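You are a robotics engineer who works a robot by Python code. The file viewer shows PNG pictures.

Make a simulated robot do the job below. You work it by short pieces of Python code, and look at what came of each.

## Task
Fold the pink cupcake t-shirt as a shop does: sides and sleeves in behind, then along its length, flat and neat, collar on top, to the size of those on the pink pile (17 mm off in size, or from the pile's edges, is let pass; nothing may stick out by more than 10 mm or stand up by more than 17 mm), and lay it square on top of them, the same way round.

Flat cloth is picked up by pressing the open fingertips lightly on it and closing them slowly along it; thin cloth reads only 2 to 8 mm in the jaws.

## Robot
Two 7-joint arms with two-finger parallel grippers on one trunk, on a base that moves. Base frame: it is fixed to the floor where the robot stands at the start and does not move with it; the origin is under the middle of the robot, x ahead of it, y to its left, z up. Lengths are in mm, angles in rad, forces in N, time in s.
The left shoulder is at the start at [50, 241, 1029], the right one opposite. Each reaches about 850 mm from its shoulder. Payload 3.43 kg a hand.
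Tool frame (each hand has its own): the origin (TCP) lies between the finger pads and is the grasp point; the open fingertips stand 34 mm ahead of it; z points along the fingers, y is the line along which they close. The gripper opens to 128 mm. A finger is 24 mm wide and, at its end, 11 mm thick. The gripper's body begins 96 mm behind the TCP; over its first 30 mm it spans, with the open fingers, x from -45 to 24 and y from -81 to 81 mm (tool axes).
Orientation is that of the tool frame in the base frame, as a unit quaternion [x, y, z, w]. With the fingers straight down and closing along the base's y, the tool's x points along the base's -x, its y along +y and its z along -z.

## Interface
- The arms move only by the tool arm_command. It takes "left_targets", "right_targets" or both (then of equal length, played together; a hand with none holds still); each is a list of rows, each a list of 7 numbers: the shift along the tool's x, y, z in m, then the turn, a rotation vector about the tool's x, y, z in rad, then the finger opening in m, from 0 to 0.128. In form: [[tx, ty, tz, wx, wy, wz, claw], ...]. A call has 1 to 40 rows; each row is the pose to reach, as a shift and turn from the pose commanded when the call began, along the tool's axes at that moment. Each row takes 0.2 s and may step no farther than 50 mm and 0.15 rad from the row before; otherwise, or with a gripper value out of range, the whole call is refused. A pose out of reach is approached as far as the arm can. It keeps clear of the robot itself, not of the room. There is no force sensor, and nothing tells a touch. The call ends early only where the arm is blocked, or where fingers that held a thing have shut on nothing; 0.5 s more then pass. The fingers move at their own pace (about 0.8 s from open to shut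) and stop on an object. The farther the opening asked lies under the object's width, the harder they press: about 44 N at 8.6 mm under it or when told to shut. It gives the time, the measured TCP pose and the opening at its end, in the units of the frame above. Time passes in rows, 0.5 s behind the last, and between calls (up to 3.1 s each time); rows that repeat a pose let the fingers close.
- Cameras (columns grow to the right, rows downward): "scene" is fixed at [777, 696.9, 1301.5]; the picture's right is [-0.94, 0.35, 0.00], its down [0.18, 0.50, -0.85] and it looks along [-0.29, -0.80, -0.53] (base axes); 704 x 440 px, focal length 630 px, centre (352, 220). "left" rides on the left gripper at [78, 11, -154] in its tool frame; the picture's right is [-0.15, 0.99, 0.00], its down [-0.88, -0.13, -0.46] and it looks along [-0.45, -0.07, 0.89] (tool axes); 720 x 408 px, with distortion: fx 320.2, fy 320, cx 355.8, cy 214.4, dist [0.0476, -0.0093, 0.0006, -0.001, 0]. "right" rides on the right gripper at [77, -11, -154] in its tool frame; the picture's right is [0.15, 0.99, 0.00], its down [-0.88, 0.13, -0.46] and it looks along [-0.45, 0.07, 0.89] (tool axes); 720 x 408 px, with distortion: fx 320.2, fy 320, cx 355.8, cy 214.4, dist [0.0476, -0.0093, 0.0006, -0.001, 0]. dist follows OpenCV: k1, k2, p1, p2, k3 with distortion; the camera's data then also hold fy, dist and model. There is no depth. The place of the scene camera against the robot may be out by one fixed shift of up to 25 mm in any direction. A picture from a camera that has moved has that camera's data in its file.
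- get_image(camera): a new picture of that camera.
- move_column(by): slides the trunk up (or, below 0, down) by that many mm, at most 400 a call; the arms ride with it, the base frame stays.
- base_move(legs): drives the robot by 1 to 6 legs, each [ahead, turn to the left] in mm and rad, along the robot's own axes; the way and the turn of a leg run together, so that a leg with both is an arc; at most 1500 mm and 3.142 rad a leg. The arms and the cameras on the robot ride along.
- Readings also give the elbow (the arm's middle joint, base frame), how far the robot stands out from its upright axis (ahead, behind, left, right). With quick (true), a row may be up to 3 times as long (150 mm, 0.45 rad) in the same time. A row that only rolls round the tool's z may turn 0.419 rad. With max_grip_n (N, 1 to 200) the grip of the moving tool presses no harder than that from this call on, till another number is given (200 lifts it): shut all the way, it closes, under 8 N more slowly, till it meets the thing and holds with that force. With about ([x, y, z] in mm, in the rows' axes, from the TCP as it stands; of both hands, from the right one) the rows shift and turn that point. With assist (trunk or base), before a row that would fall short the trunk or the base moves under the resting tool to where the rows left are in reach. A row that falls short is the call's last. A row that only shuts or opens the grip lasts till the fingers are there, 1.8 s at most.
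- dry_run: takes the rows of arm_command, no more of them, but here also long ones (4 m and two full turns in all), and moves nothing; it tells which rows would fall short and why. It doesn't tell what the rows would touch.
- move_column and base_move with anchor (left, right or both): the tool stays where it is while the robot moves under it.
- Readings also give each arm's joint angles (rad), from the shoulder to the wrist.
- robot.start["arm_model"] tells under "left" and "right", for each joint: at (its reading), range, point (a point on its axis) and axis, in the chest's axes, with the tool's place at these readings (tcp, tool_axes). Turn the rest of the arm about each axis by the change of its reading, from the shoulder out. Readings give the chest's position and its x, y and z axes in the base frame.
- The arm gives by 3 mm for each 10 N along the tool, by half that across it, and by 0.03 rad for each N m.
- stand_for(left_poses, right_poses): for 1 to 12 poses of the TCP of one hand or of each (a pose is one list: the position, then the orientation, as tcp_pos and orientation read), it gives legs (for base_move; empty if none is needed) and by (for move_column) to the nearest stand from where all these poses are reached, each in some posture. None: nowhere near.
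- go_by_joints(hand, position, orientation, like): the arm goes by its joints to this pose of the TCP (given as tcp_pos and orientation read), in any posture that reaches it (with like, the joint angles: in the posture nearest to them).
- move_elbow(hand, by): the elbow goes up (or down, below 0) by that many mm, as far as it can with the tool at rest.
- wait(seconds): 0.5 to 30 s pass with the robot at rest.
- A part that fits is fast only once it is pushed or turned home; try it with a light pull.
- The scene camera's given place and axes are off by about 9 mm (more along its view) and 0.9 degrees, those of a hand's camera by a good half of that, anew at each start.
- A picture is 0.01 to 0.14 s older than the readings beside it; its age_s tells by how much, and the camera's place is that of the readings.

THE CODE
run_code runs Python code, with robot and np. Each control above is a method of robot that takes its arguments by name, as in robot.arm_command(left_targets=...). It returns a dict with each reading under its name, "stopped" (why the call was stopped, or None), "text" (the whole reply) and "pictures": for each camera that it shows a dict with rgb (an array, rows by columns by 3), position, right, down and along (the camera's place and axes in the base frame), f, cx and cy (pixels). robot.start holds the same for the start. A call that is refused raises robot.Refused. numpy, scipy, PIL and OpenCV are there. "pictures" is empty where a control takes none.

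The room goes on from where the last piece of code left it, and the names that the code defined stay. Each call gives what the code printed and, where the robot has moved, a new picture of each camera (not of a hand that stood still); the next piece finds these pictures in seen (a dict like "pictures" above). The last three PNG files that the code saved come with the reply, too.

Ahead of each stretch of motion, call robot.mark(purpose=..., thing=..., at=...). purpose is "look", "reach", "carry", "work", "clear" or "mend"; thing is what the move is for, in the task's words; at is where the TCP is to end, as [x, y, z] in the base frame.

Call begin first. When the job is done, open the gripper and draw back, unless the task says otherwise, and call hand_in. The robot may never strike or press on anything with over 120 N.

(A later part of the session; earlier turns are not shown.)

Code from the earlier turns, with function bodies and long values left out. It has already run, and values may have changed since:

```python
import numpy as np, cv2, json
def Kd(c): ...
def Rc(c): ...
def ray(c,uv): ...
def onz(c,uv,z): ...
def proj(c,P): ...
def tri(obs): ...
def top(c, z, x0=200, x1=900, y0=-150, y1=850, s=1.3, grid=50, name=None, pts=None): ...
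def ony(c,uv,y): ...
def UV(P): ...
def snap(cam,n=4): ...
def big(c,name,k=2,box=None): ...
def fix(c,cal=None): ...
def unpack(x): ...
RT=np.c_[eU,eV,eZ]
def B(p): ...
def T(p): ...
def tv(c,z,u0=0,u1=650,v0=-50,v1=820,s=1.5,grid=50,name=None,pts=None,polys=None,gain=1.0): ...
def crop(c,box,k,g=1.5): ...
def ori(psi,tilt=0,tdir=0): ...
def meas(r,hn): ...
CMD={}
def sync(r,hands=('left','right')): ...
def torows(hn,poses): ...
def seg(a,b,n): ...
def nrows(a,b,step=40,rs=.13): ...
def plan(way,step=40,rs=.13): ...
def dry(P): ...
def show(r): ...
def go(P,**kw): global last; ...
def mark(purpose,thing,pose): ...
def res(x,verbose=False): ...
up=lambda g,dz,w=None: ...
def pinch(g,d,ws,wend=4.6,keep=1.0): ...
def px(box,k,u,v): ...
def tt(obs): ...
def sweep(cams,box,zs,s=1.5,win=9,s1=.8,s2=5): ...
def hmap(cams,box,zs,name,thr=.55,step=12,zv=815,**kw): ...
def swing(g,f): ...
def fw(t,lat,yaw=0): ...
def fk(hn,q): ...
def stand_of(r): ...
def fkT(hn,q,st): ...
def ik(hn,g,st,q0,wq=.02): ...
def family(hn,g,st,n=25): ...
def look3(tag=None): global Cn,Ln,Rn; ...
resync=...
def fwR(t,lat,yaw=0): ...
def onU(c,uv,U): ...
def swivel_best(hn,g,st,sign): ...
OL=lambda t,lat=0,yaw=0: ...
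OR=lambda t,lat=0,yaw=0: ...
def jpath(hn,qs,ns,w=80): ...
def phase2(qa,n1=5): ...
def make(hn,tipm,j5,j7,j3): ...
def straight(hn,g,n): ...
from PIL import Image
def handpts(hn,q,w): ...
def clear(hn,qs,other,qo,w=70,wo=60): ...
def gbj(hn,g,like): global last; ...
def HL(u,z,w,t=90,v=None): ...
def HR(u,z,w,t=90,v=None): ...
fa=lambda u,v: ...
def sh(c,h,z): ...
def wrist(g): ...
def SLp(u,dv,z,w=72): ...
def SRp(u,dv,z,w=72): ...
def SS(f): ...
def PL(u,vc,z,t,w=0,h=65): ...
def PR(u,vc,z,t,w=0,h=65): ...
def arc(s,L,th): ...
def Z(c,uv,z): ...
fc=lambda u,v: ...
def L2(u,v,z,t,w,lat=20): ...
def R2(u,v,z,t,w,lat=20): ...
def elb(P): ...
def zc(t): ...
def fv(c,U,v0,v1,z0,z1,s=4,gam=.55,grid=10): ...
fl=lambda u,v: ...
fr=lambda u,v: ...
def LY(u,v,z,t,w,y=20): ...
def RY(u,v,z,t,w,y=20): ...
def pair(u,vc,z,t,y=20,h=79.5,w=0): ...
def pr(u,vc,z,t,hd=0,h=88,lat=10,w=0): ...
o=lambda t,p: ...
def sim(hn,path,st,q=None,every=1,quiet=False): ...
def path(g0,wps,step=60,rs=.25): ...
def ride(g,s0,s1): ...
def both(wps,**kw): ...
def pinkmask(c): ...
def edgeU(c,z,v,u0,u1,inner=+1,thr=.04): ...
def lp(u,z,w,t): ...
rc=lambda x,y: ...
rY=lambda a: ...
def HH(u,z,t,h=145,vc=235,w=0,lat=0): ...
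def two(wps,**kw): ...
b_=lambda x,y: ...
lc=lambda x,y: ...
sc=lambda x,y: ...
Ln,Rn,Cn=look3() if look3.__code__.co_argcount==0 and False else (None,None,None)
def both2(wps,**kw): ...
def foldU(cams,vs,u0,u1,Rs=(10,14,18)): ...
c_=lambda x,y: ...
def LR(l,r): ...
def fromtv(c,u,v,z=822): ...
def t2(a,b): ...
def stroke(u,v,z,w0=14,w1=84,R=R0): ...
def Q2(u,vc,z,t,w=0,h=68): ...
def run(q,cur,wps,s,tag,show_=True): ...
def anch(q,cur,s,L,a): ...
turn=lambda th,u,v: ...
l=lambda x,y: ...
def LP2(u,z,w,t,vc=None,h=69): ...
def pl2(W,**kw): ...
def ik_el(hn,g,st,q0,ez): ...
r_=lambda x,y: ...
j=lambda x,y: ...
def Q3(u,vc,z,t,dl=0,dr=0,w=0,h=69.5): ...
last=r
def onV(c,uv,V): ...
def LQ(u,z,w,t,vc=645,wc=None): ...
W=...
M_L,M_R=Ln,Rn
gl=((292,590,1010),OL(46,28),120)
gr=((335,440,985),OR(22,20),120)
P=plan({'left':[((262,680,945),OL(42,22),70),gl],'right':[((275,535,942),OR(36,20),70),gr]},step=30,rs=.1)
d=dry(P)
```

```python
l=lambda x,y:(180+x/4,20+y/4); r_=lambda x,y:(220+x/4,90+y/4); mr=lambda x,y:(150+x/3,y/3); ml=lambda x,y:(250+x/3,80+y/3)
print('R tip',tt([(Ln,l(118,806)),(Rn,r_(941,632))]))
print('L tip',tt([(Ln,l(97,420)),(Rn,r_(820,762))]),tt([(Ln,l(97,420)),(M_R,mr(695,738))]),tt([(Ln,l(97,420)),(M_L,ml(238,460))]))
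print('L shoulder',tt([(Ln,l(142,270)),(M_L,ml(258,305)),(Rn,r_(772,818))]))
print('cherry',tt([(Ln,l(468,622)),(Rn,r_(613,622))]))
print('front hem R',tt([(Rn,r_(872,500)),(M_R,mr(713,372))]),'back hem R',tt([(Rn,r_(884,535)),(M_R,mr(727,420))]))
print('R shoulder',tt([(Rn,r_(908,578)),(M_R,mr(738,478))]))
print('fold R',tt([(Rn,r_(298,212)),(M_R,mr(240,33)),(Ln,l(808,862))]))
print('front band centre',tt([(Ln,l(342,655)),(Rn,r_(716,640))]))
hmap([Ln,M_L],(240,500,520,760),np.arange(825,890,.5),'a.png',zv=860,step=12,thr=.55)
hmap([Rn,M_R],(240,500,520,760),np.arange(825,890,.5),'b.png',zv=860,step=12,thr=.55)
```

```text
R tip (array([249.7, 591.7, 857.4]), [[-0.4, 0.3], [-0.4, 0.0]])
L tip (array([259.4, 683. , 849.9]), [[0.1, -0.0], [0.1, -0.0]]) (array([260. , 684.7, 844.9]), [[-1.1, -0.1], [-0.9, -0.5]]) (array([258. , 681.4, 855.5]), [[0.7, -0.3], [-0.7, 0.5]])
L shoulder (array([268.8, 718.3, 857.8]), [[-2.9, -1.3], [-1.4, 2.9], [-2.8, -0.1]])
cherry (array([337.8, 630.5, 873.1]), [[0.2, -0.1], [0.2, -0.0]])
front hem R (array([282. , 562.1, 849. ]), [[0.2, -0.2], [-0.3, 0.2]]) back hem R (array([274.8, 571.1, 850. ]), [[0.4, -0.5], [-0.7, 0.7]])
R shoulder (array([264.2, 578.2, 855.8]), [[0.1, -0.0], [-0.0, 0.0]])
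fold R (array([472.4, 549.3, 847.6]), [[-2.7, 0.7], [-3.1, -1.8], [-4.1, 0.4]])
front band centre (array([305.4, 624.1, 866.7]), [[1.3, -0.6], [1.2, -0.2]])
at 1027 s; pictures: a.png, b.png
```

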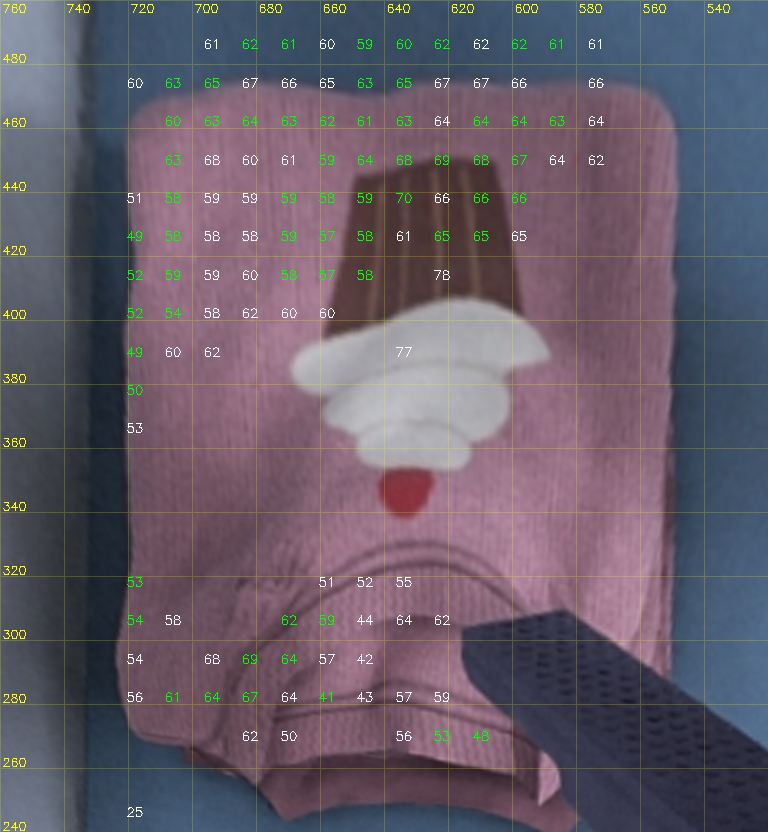

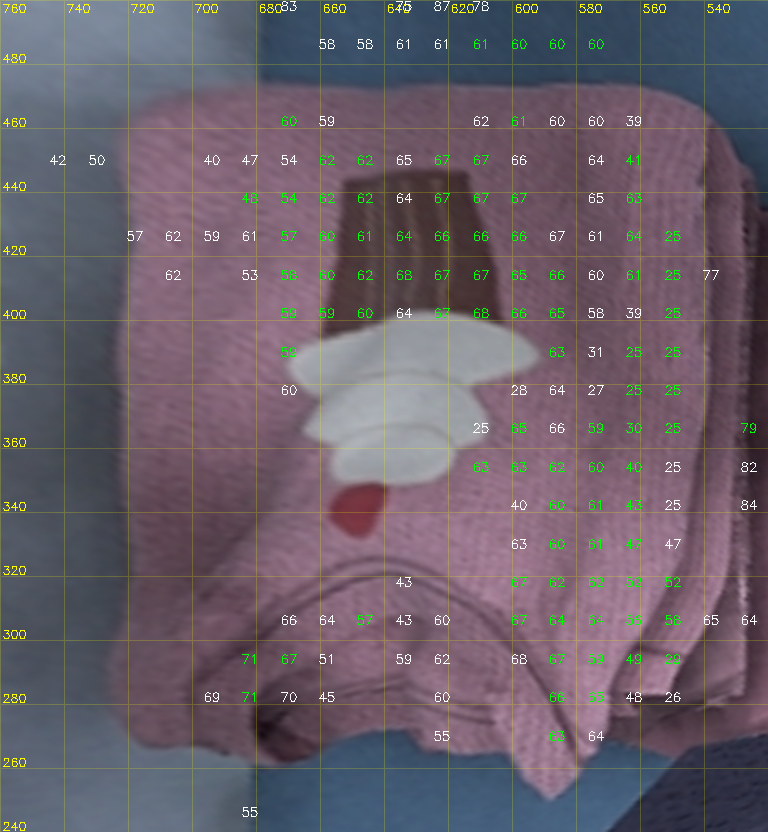

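```python
N_L,N_R=Ln,Rn
s0=stand_of(last); s1=arc(s0,136,0); print(s1)
RA=ori(180,14,0)
tg={'left':(np.array([296,638,918.]),RA,74),'right':(np.array([372,430,985.]),OR(16,22),120)}
pre={hn:ride(tg[hn],s1,s0) for hn in tg};print({k:np.round(v[0]) for k,v in pre.items()})
P=plan({hn:[pre[hn]] for hn in pre},step=35,rs=.14)
print(len(P['left']));elb(P)
q=sim('left',P['left'],s0,every=100)
sim('left',[(np.array([293,638,853.]),RA,74),(np.array([336,633,852.]),ori(180,20,0),14),(np.array([440,618,853.]),ori(180,42,0),14)],s1,q)
d=dry(P)
```

```text
(array([-246.61260266,  303.61883853, 1032.9       ]), np.float64(27.019479381949196))
{'left': array([175., 576., 918.]), 'right': array([251., 368., 985.])}
12
[(557, 576), (554, 580), (552, 583), (552, 586), (554, 588), (558, 589), (565, 589), (574, 588), (586, 586), (600, 582), (616, 577), (633, 570)]
left 0 [ 282.  589. 1002.] [ 2.03 -0.12 -1.96  0.82  1.43 -1.2  -0.71] e 0.0 0.0 elbow [-161.  557. 1163.] d 576
left 11 [175. 576. 918.] [ 1.92  0.14 -1.74  0.87  1.85 -1.46  0.25] e 0.0 0.0 elbow [-182.  633. 1135.] d 570
left 0 [293. 638. 853.] [ 1.83  0.19 -1.79  1.    1.8  -1.34  0.32] e 0.0 0.0 elbow [ -64.  712. 1108.] d 554
left 1 [336. 633. 852.] [ 1.8   0.12 -1.78  0.89  1.76 -1.24  0.29] e 0.0 0.0 elbow [ -50.  696. 1099.] d 567
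left 2 [440. 618. 853.] [ 1.7   0.05 -1.81  0.81  1.58 -0.8   0.37] e 0.0 0.0 elbow [ -35.  678. 1070.] d 576
every row is in reach
at 1027 s; pictures: scene
```

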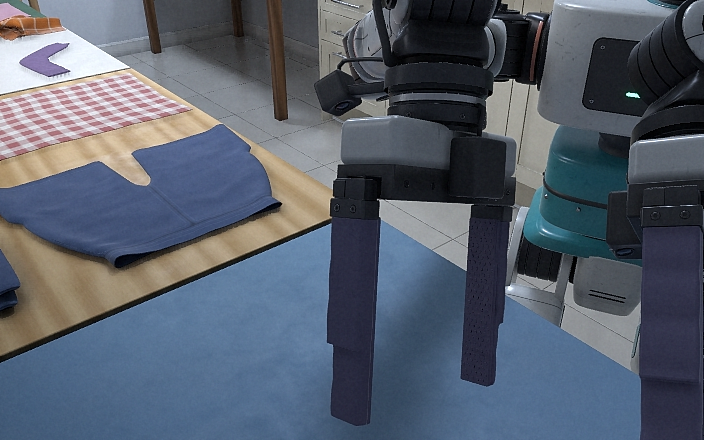

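```python
mark('reach','collar of the folded pink cupcake t-shirt',(np.array([293,638,855.]),ori(180,9,0),74))
r=go(P)
r=robot.base_move(legs=[[136,0]]); last=r; resync(); show(r); print(stand_of(last))
look3(); hmap([Ln,Rn],(240,500,520,760),np.arange(825,890,.5),'a.png',zv=860,step=12,thr=.5); big(Ln,'b.png',3,(160,0,560,300)); big(Rn,'c.png',4,(220,90,560,330))
```

```text
left tip [176.  576.1 917.5] err [ 1.2 -0.1 -0.5] rot err [-0.002  0.     0.006] w 74.0 elbow [-182.  632. 1135.] q [1.918, 0.133, -1.751, 0.862, 1.857, -1.459, 0.257]
right tip [251.1 367.8 983.7] err [ 0.2 -0.4 -1.3] rot err [-0.003 -0.    -0.002] w 119.9 elbow [  95.   29. 1064.] q [1.649, 0.593, -1.052, 1.414, 1.398, -1.689, -0.374]
stopped None t 1030.3 chest [-368.  242. 1033.] [670.0, 280.0, 330.0, 470.0]
left tip [297.6 637.2 917.7] err [0. 0. 0.] rot err [0. 0. 0.] w 74.0 elbow [ -59.  692. 1135.] q [1.918, 0.129, -1.751, 0.86, 1.857, -1.461, 0.251]
right tip [372.3 429.3 984. ] err [0. 0. 0.] rot err [0. 0. 0.] w 119.9 elbow [ 215.   90. 1065.] q [1.651, 0.592, -1.054, 1.41, 1.398, -1.689, -0.375]
stopped None t 1031.8 chest [-246.  304. 1033.] [670.0, 280.0, 330.0, 470.0]
(array([-246.42948561,  303.78447726, 1033.4       ]), np.float64(26.93847548925254))
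at 1032 s; pictures: scene, right, left, a.png, b.png, c.png
```

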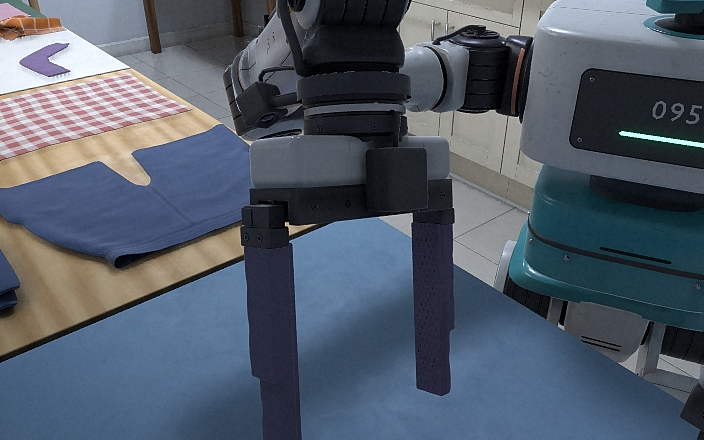

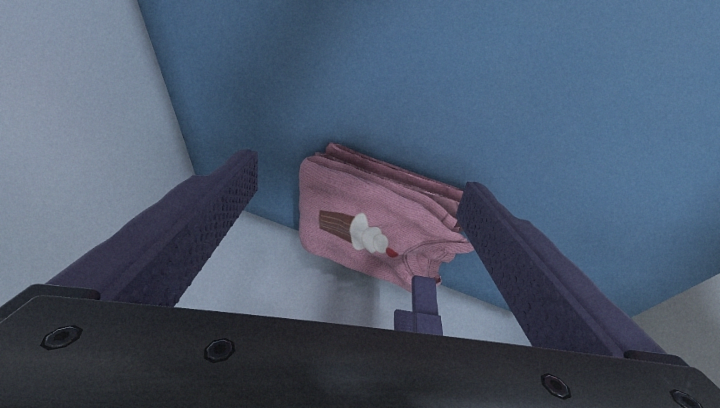

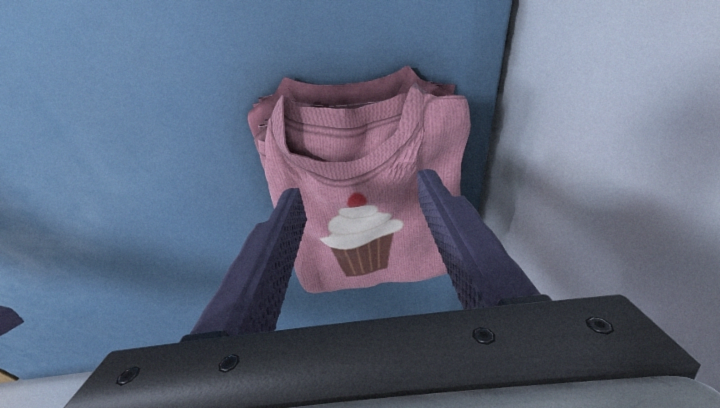

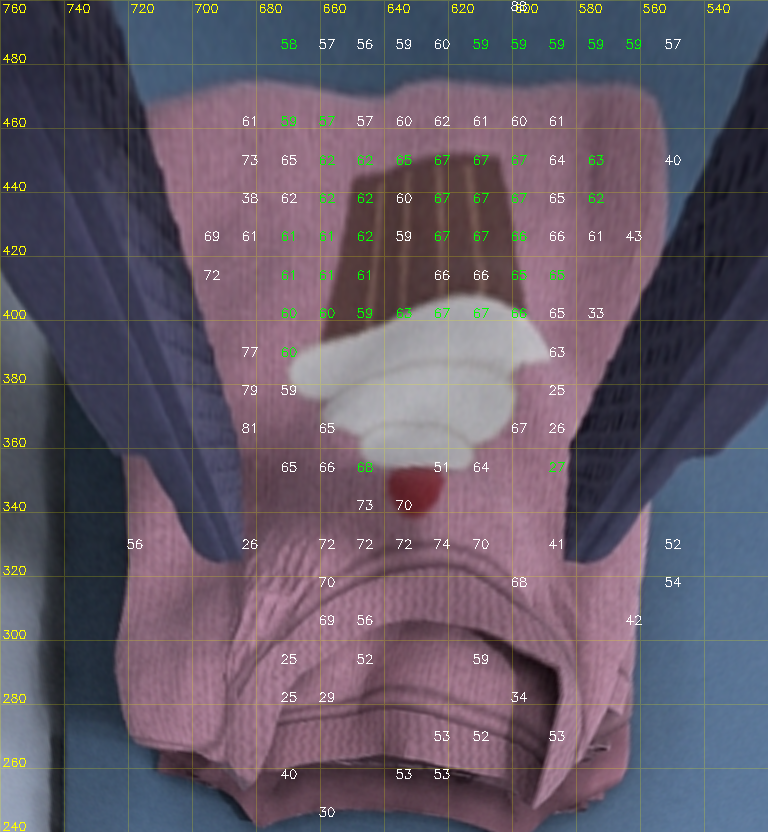

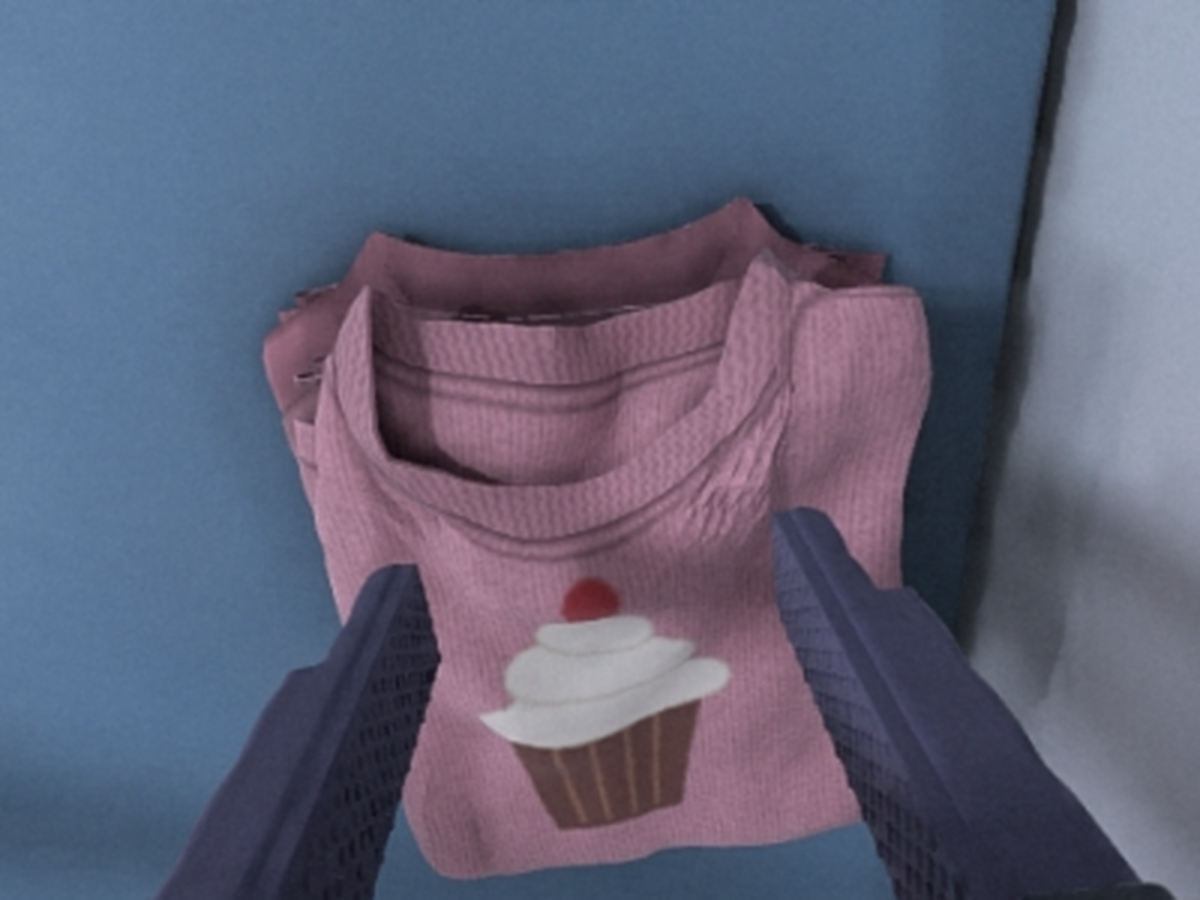

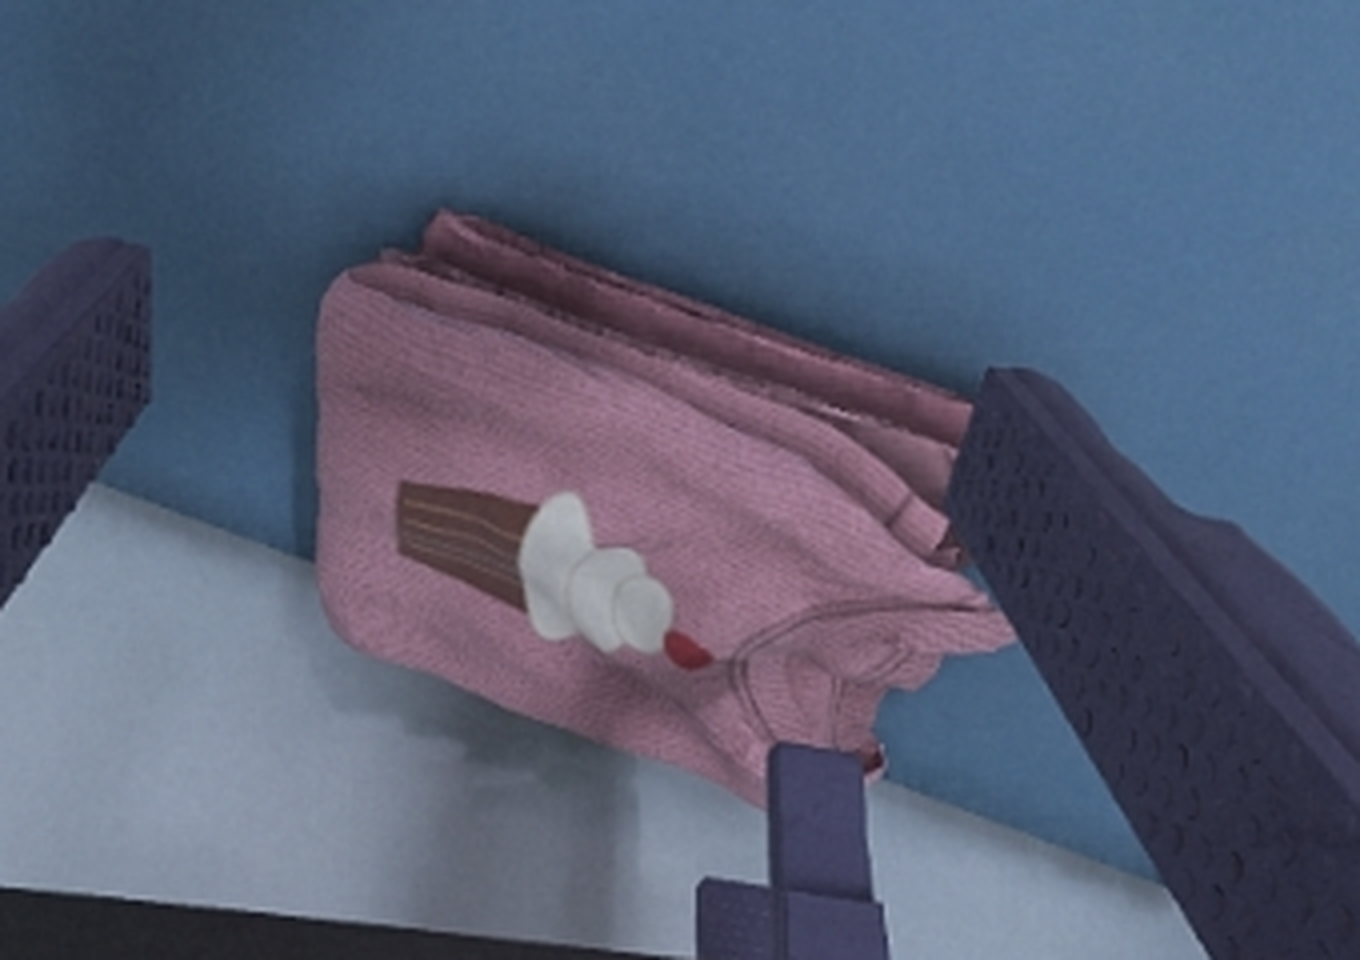

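```python
O_L,O_R=Ln,Rn
def pat(u,v,z,w0,w1,R,n=4,du=0,hi=30):
    o=[((u,v,z+hi),R,w0),((u,v,z+18),R,w0),((u,v,z+9),R,w0),((u,v,z+2),R,w0)]
    for k,w in enumerate(np.linspace(w0,w1,n+1)[1:]): o.append(((u+du*(k+1)/n,v,z),R,w))
    o+=[((u+du,v,z),R,w1),((u+du,v,z+8),R,w1),((u+du,v,z+18),R,w1),((u+du,v,z+hi+4),R,w1)]
    return [(np.array(p,float),R_,w) for p,R_,w in o]
A=pat(294,634,854,68,92,ori(180,9,0),4,du=2)
Bp=pat(336,634,854.5,12,64,ori(180,17,0),5)
Lw=A+[(np.array([316,634,892.]),ori(180,13,0),40),(np.array([330,634,890.]),ori(180,16,0),12)]+Bp+[(np.array([335,636,915.]),ori(180,20,0),90)]
Lw=path(CMD['left'],[A[0]],25,.1)[:-1]+Lw
P={'left':Lw};print(len(Lw));elb(P)
d=dry(P)
if 'every row' in d['text']:
    mark('work','collar of the folded pink cupcake t-shirt',Bp[-4]); r=go(P)
    look3(); hmap([Ln,Rn],(240,500,520,760),np.arange(825,890,.5),'a.png',zv=860,step=12,thr=.5); big(Ln,'b.png',3,(160,0,560,300)); big(Rn,'c.png',4,(220,90,560,330))
```

```text
29
[(685, 577), (676, 582), (680, 580), (682, 578), (683, 577), (683, 577), (683, 578), (682, 578), (681, 579), (681, 579), (679, 580), (677, 582), (672, 585), (670, 587), (671, 586), (671, 586), (674, 584), (677, 582), (678, 581), (679, 581), (679, 581), (679, 581), (679, 581), (679, 581), (679, 581), (677, 582), (674, 584), (670, 587), (684, 578)]
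every row is in reach
left tip [335.7 636.3 915.3] err [0.7 0.3 0.3] rot err [0.001 0.002 0.003] w 89.8 elbow [ -50.  682. 1127.] q [1.887, 0.087, -1.745, 0.787, 1.817, -1.354, 0.227]
right tip [372.6 429.5 984.1] err [0.4 0.2 0.1] rot err [0. 0. 0.] w 119.9 elbow [ 216.   90. 1065.] q [1.651, 0.592, -1.054, 1.41, 1.398, -1.689, -0.375]
stopped None t 1038.5 chest [-246.  304. 1034.] [700.0, 280.0, 320.0, 470.0]
at 1038 s; pictures: scene, left, a.png, b.png, c.png
```

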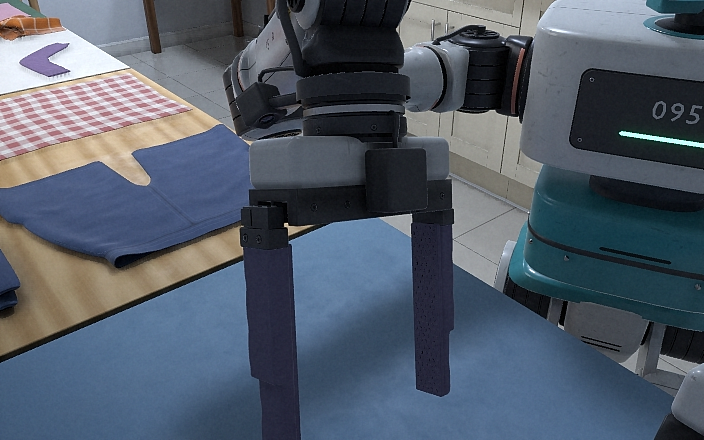

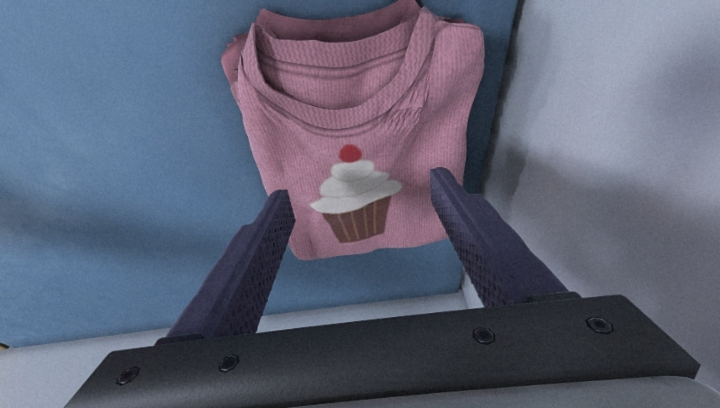

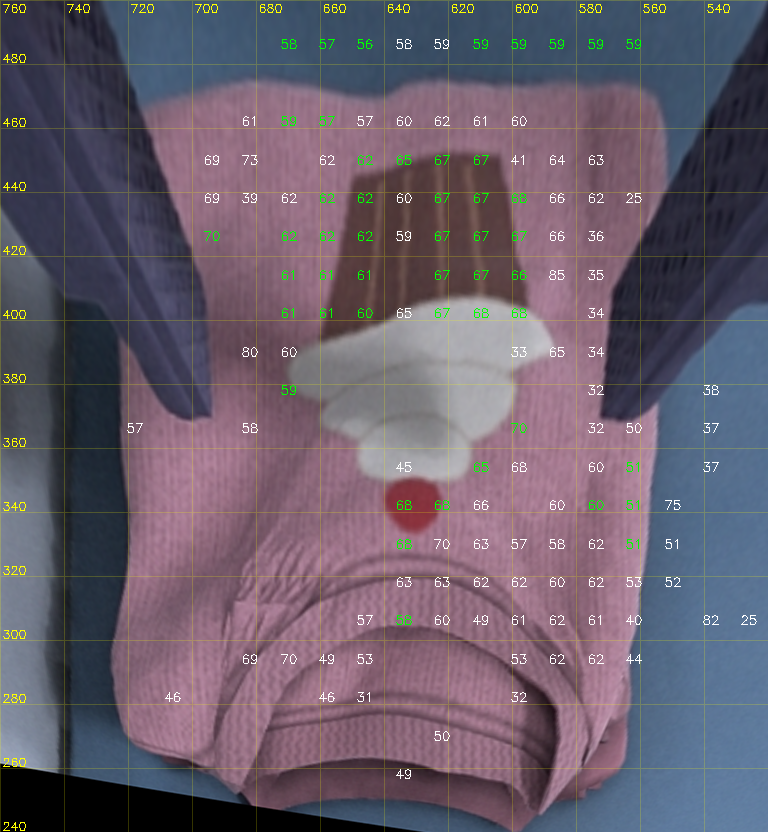

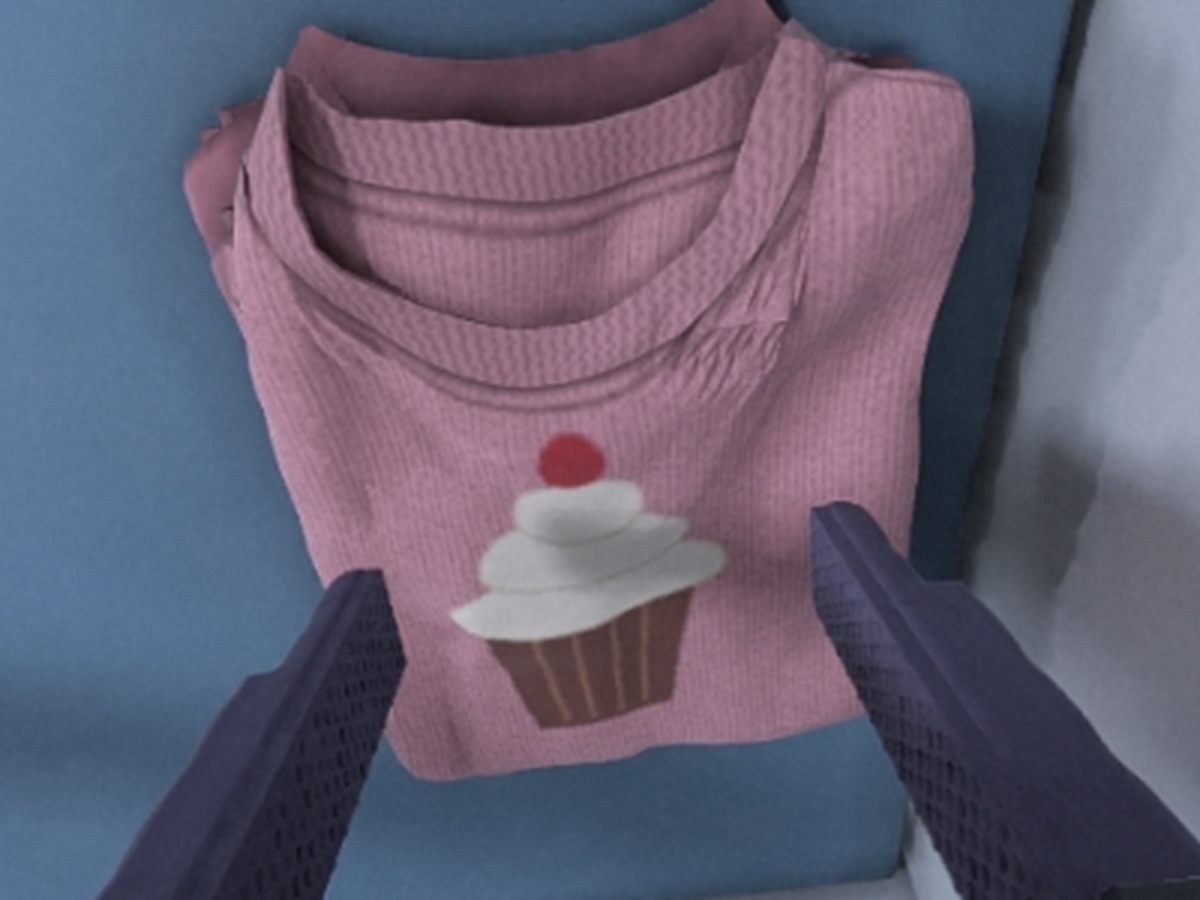

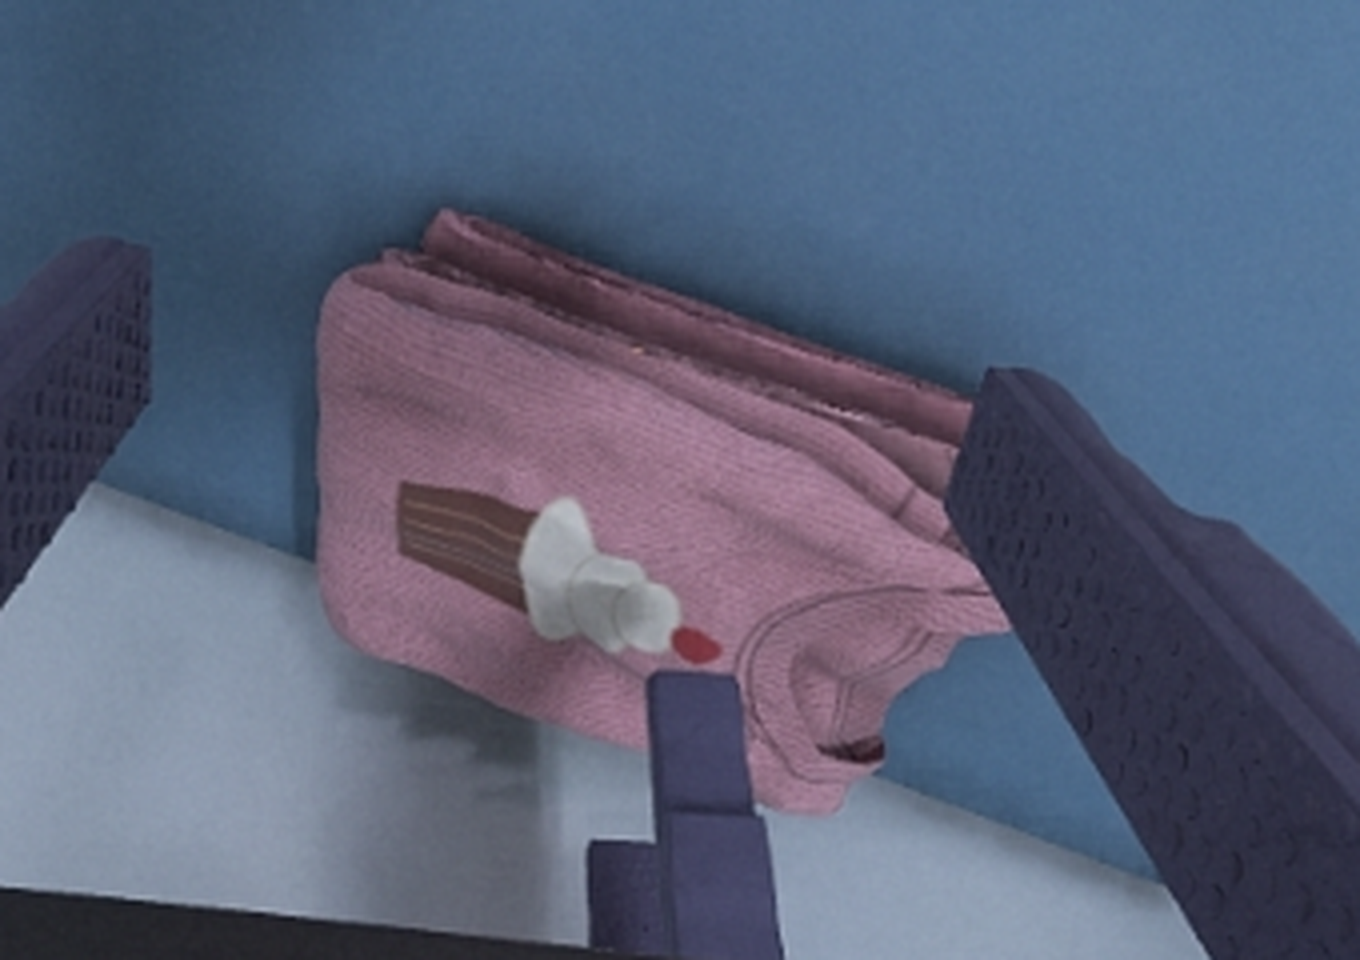

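```python
Q_L,Q_R=Ln,Rn
print('R tip',Z(Ln,(253.7,23.3),853),'L tip',Z(Ln,(423,7),850))
RC=ori(180,41,0); RD=ori(180,42.5,0)
Lw=path(CMD['left'],[(np.array([425,637,895.]),ori(180,39,0),84)],28,.1)
Lw+=[(np.array([u,637,z],float),R,84) for u,z,R in [(434,880,RC),(436,870,RC),(436,862,RC),(436.5,857,RC),(439,857,RC),(441.5,857,RC),(444,857,RC)]]
Rw=path(CMD['right'],[(np.array([356,425,975.]),OR(10,22),128)],6,.03); Rw+=[Rw[-1]]*(len(Lw)-len(Rw))
P={'left':Lw,'right':Rw};print(len(Lw));elb(P)
d=dry(P)
if 'every row' in d['text']:
    mark('mend','top half of the folded pink cupcake t-shirt',(np.array([450,637,857.]),RD,84)); r=go(P)
    look3(); big(Ln,'b.png',3,(120,0,600,300)); big(Rn,'c.png',4,(220,90,560,330))
```

```text
R tip [[248. 590. 853.]] L tip [[256. 688. 850.]]
11
[(687, 576), (688, 576), (687, 576), (685, 578), (685, 578), (684, 579), (685, 578), (684, 579), (681, 581), (677, 584), (674, 586)]
every row is in reach
left tip [444.5 637.6 857.6] err [0.5 0.6 0.6] rot err [-0.001  0.002  0.003] w 83.6 elbow [ -31.  673. 1066.] q [1.689, 0.03, -1.763, 0.696, 1.634, -0.843, 0.244]
right tip [356.8 425.3 975.3] err [0.8 0.3 0.3] rot err [-0.001 -0.007 -0.003] w 126.0 elbow [ 216.   90. 1060.] q [1.632, 0.595, -1.03, 1.393, 1.466, -1.724, -0.356]
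stopped None t 1040.9 chest [-246.  304. 1033.] [800.0, 280.0, 300.0, 480.0]
at 1041 s; pictures: scene, right, left, b.png, c.png
```

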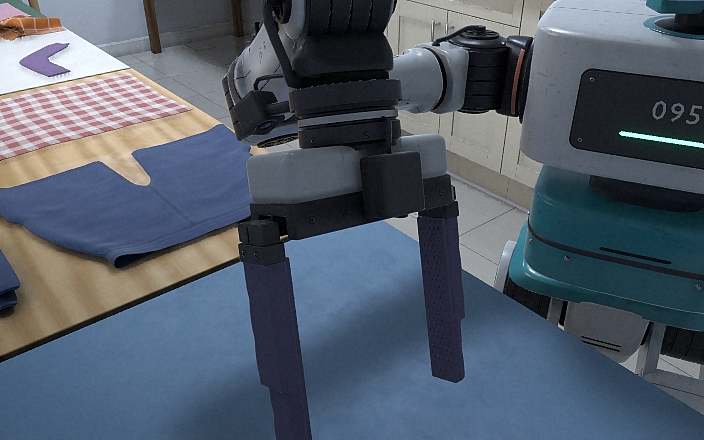

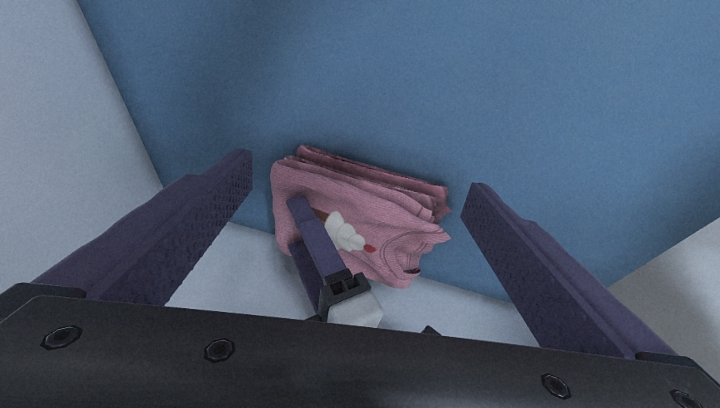

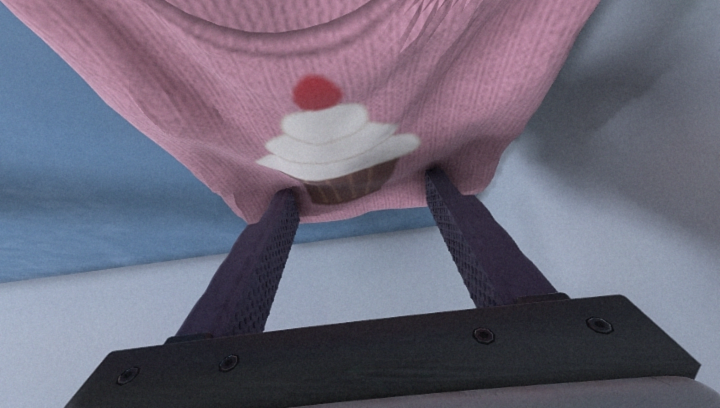

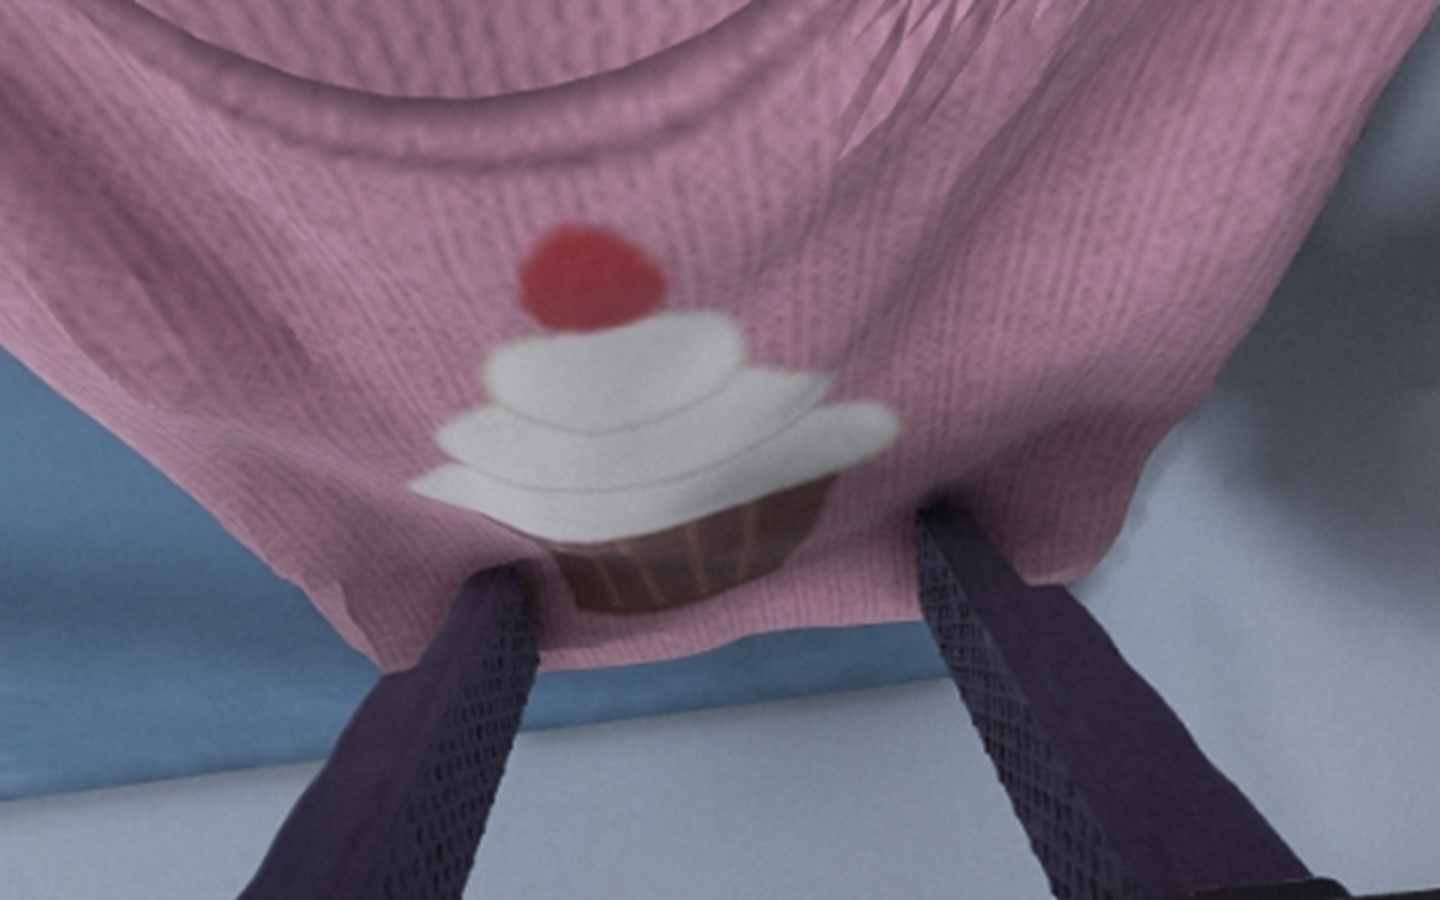

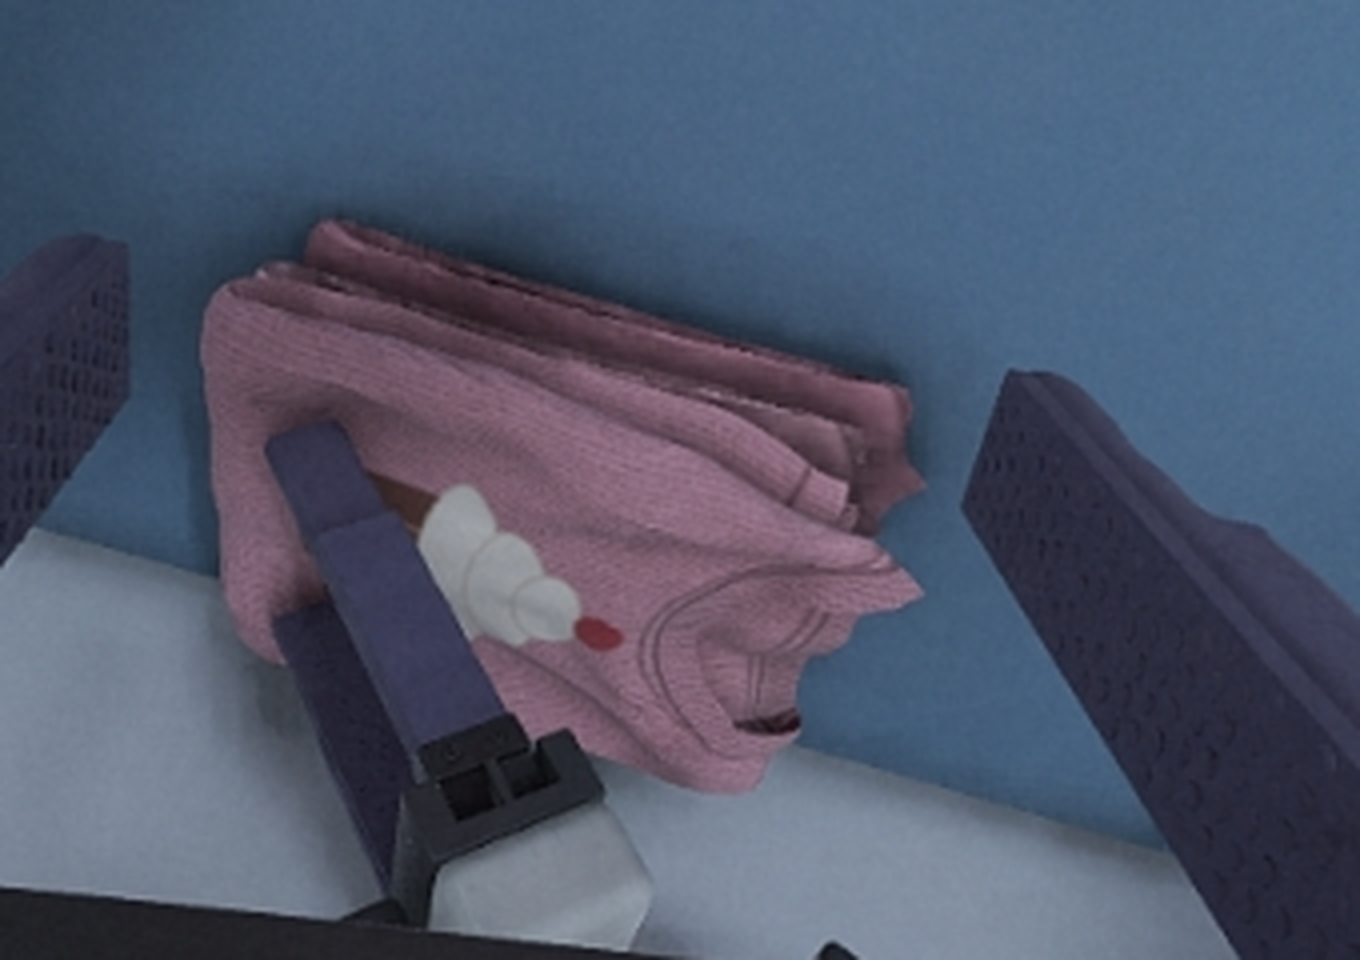

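```python
look3()
print(CMD)
import inspect
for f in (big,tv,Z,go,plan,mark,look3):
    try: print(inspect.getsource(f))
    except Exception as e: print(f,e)
big(Rn,'r.png',2,(200,80,560,340))
big(Q_R,'rq.png',2,(200,80,560,340))
big(Ln,'l.png',1.5,(0,0,720,408))
```

```text
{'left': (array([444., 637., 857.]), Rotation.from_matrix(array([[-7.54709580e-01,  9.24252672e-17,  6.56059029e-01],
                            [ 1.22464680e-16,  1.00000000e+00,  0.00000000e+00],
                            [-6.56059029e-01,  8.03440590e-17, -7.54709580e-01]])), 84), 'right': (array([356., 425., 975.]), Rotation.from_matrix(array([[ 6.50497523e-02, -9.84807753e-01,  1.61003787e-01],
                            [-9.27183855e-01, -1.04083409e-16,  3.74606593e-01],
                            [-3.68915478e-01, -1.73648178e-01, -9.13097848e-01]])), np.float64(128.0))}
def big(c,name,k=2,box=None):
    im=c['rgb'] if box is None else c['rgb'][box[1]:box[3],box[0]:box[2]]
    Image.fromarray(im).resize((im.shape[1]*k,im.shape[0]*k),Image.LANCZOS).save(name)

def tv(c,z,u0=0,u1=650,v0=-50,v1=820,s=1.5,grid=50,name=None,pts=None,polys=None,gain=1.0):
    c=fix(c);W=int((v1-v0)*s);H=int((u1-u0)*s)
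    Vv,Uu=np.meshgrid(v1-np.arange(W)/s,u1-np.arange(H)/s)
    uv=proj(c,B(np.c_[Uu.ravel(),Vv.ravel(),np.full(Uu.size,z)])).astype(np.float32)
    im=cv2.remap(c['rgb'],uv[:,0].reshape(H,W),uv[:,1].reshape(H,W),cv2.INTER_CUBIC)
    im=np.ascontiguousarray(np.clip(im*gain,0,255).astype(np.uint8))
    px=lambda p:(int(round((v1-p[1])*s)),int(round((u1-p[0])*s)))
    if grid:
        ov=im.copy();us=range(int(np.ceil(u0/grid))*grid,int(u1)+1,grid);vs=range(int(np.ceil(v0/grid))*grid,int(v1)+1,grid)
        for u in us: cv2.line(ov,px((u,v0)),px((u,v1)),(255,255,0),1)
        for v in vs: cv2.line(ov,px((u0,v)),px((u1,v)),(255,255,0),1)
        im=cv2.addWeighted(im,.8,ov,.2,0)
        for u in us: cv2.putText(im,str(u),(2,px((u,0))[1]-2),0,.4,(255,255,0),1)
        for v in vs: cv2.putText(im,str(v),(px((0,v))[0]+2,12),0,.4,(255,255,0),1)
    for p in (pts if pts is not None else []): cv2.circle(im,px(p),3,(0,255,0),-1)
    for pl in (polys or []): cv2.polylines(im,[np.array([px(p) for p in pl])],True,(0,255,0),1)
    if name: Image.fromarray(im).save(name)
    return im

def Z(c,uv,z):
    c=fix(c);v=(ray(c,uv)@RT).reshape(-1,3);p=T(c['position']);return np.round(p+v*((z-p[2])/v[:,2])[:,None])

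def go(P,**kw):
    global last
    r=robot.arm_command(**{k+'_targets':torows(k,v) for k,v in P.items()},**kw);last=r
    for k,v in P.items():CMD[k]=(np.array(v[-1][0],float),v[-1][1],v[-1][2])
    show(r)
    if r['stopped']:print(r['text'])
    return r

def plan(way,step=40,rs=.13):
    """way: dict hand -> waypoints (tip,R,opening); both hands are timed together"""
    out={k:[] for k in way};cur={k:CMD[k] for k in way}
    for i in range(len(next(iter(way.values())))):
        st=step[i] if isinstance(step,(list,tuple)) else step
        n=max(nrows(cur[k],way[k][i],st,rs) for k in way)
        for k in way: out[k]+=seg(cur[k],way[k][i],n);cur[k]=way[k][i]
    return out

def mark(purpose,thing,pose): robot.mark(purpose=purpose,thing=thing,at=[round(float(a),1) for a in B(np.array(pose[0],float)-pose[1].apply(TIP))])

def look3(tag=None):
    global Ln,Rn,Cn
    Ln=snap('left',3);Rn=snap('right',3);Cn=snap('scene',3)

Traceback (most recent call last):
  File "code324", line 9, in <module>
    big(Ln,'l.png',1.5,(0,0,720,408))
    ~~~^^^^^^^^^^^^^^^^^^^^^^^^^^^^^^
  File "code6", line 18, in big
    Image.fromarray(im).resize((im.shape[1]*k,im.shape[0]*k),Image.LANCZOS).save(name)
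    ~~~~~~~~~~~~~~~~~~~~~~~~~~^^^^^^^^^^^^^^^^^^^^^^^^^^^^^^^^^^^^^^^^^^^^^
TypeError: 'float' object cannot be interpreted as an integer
at 1041 s; pictures: r.png, rq.png
```

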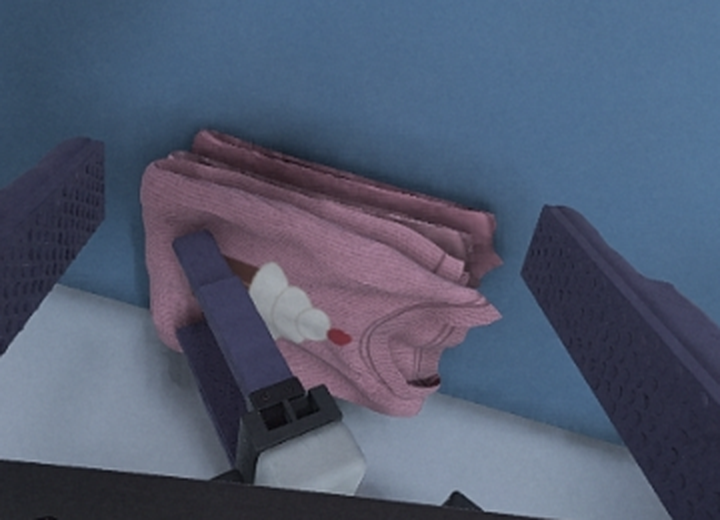

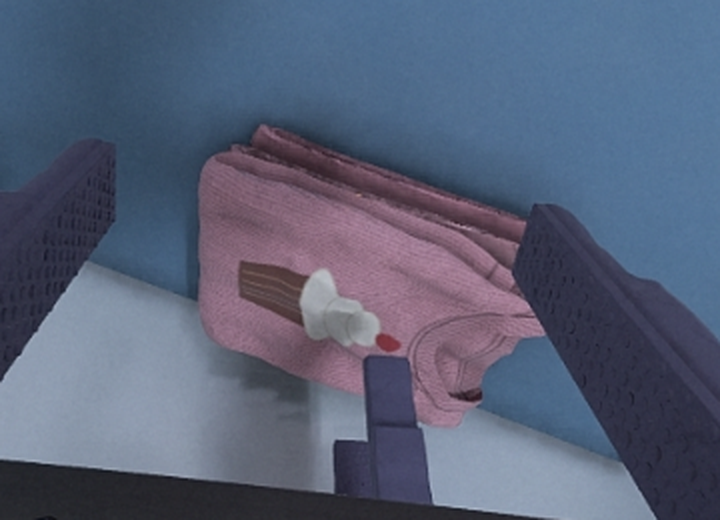

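```python
for nm,c in (('Q',Q_R),('now',Rn)):
    print(nm,T(c['position']))
print('tipR',Z(Rn,(451,238),853),'tipL',Z(Rn,(420,272),850),'cherry',Z(Rn,(369.5,248.5),866),'hemR',Z(Rn,(432,212),849),'lowtip',Z(Rn,(451.5,212),810),'lowfold',Z(Rn,(303,145),811))
print('Q cherry',Z(Q_R,(200+388/2,80+343/2),866),'Q hem',Z(Q_R,(200+515/2,80+285/2),849),'Q lowfold',Z(Q_R,(200+262/2,80+126/2),811))
a=tv(Q_R,858,220,520,500,780,s=2.5,grid=20); b=tv(Rn,858,220,520,500,780,s=2.5,grid=20)
Image.fromarray(np.hstack([a,b])).save('cmp.png')
big(Ln,'l.png',2,(0,0,720,408))
```

```text
Q [ 343.35539244  287.47473712 1127.5       ]
now [ 341.68635815  282.76152966 1120.4       ]
tipR [[250. 588. 853.]] tipL [[262. 680. 850.]] cherry [[340. 636. 866.]] hemR [[283. 558. 849.]] lowtip [[251. 588. 810.]] lowfold [[452. 543. 811.]]
Q cherry [[336. 637. 866.]] Q hem [[281. 566. 849.]] Q lowfold [[455. 545. 811.]]
at 1041 s; pictures: cmp.png, l.png
```

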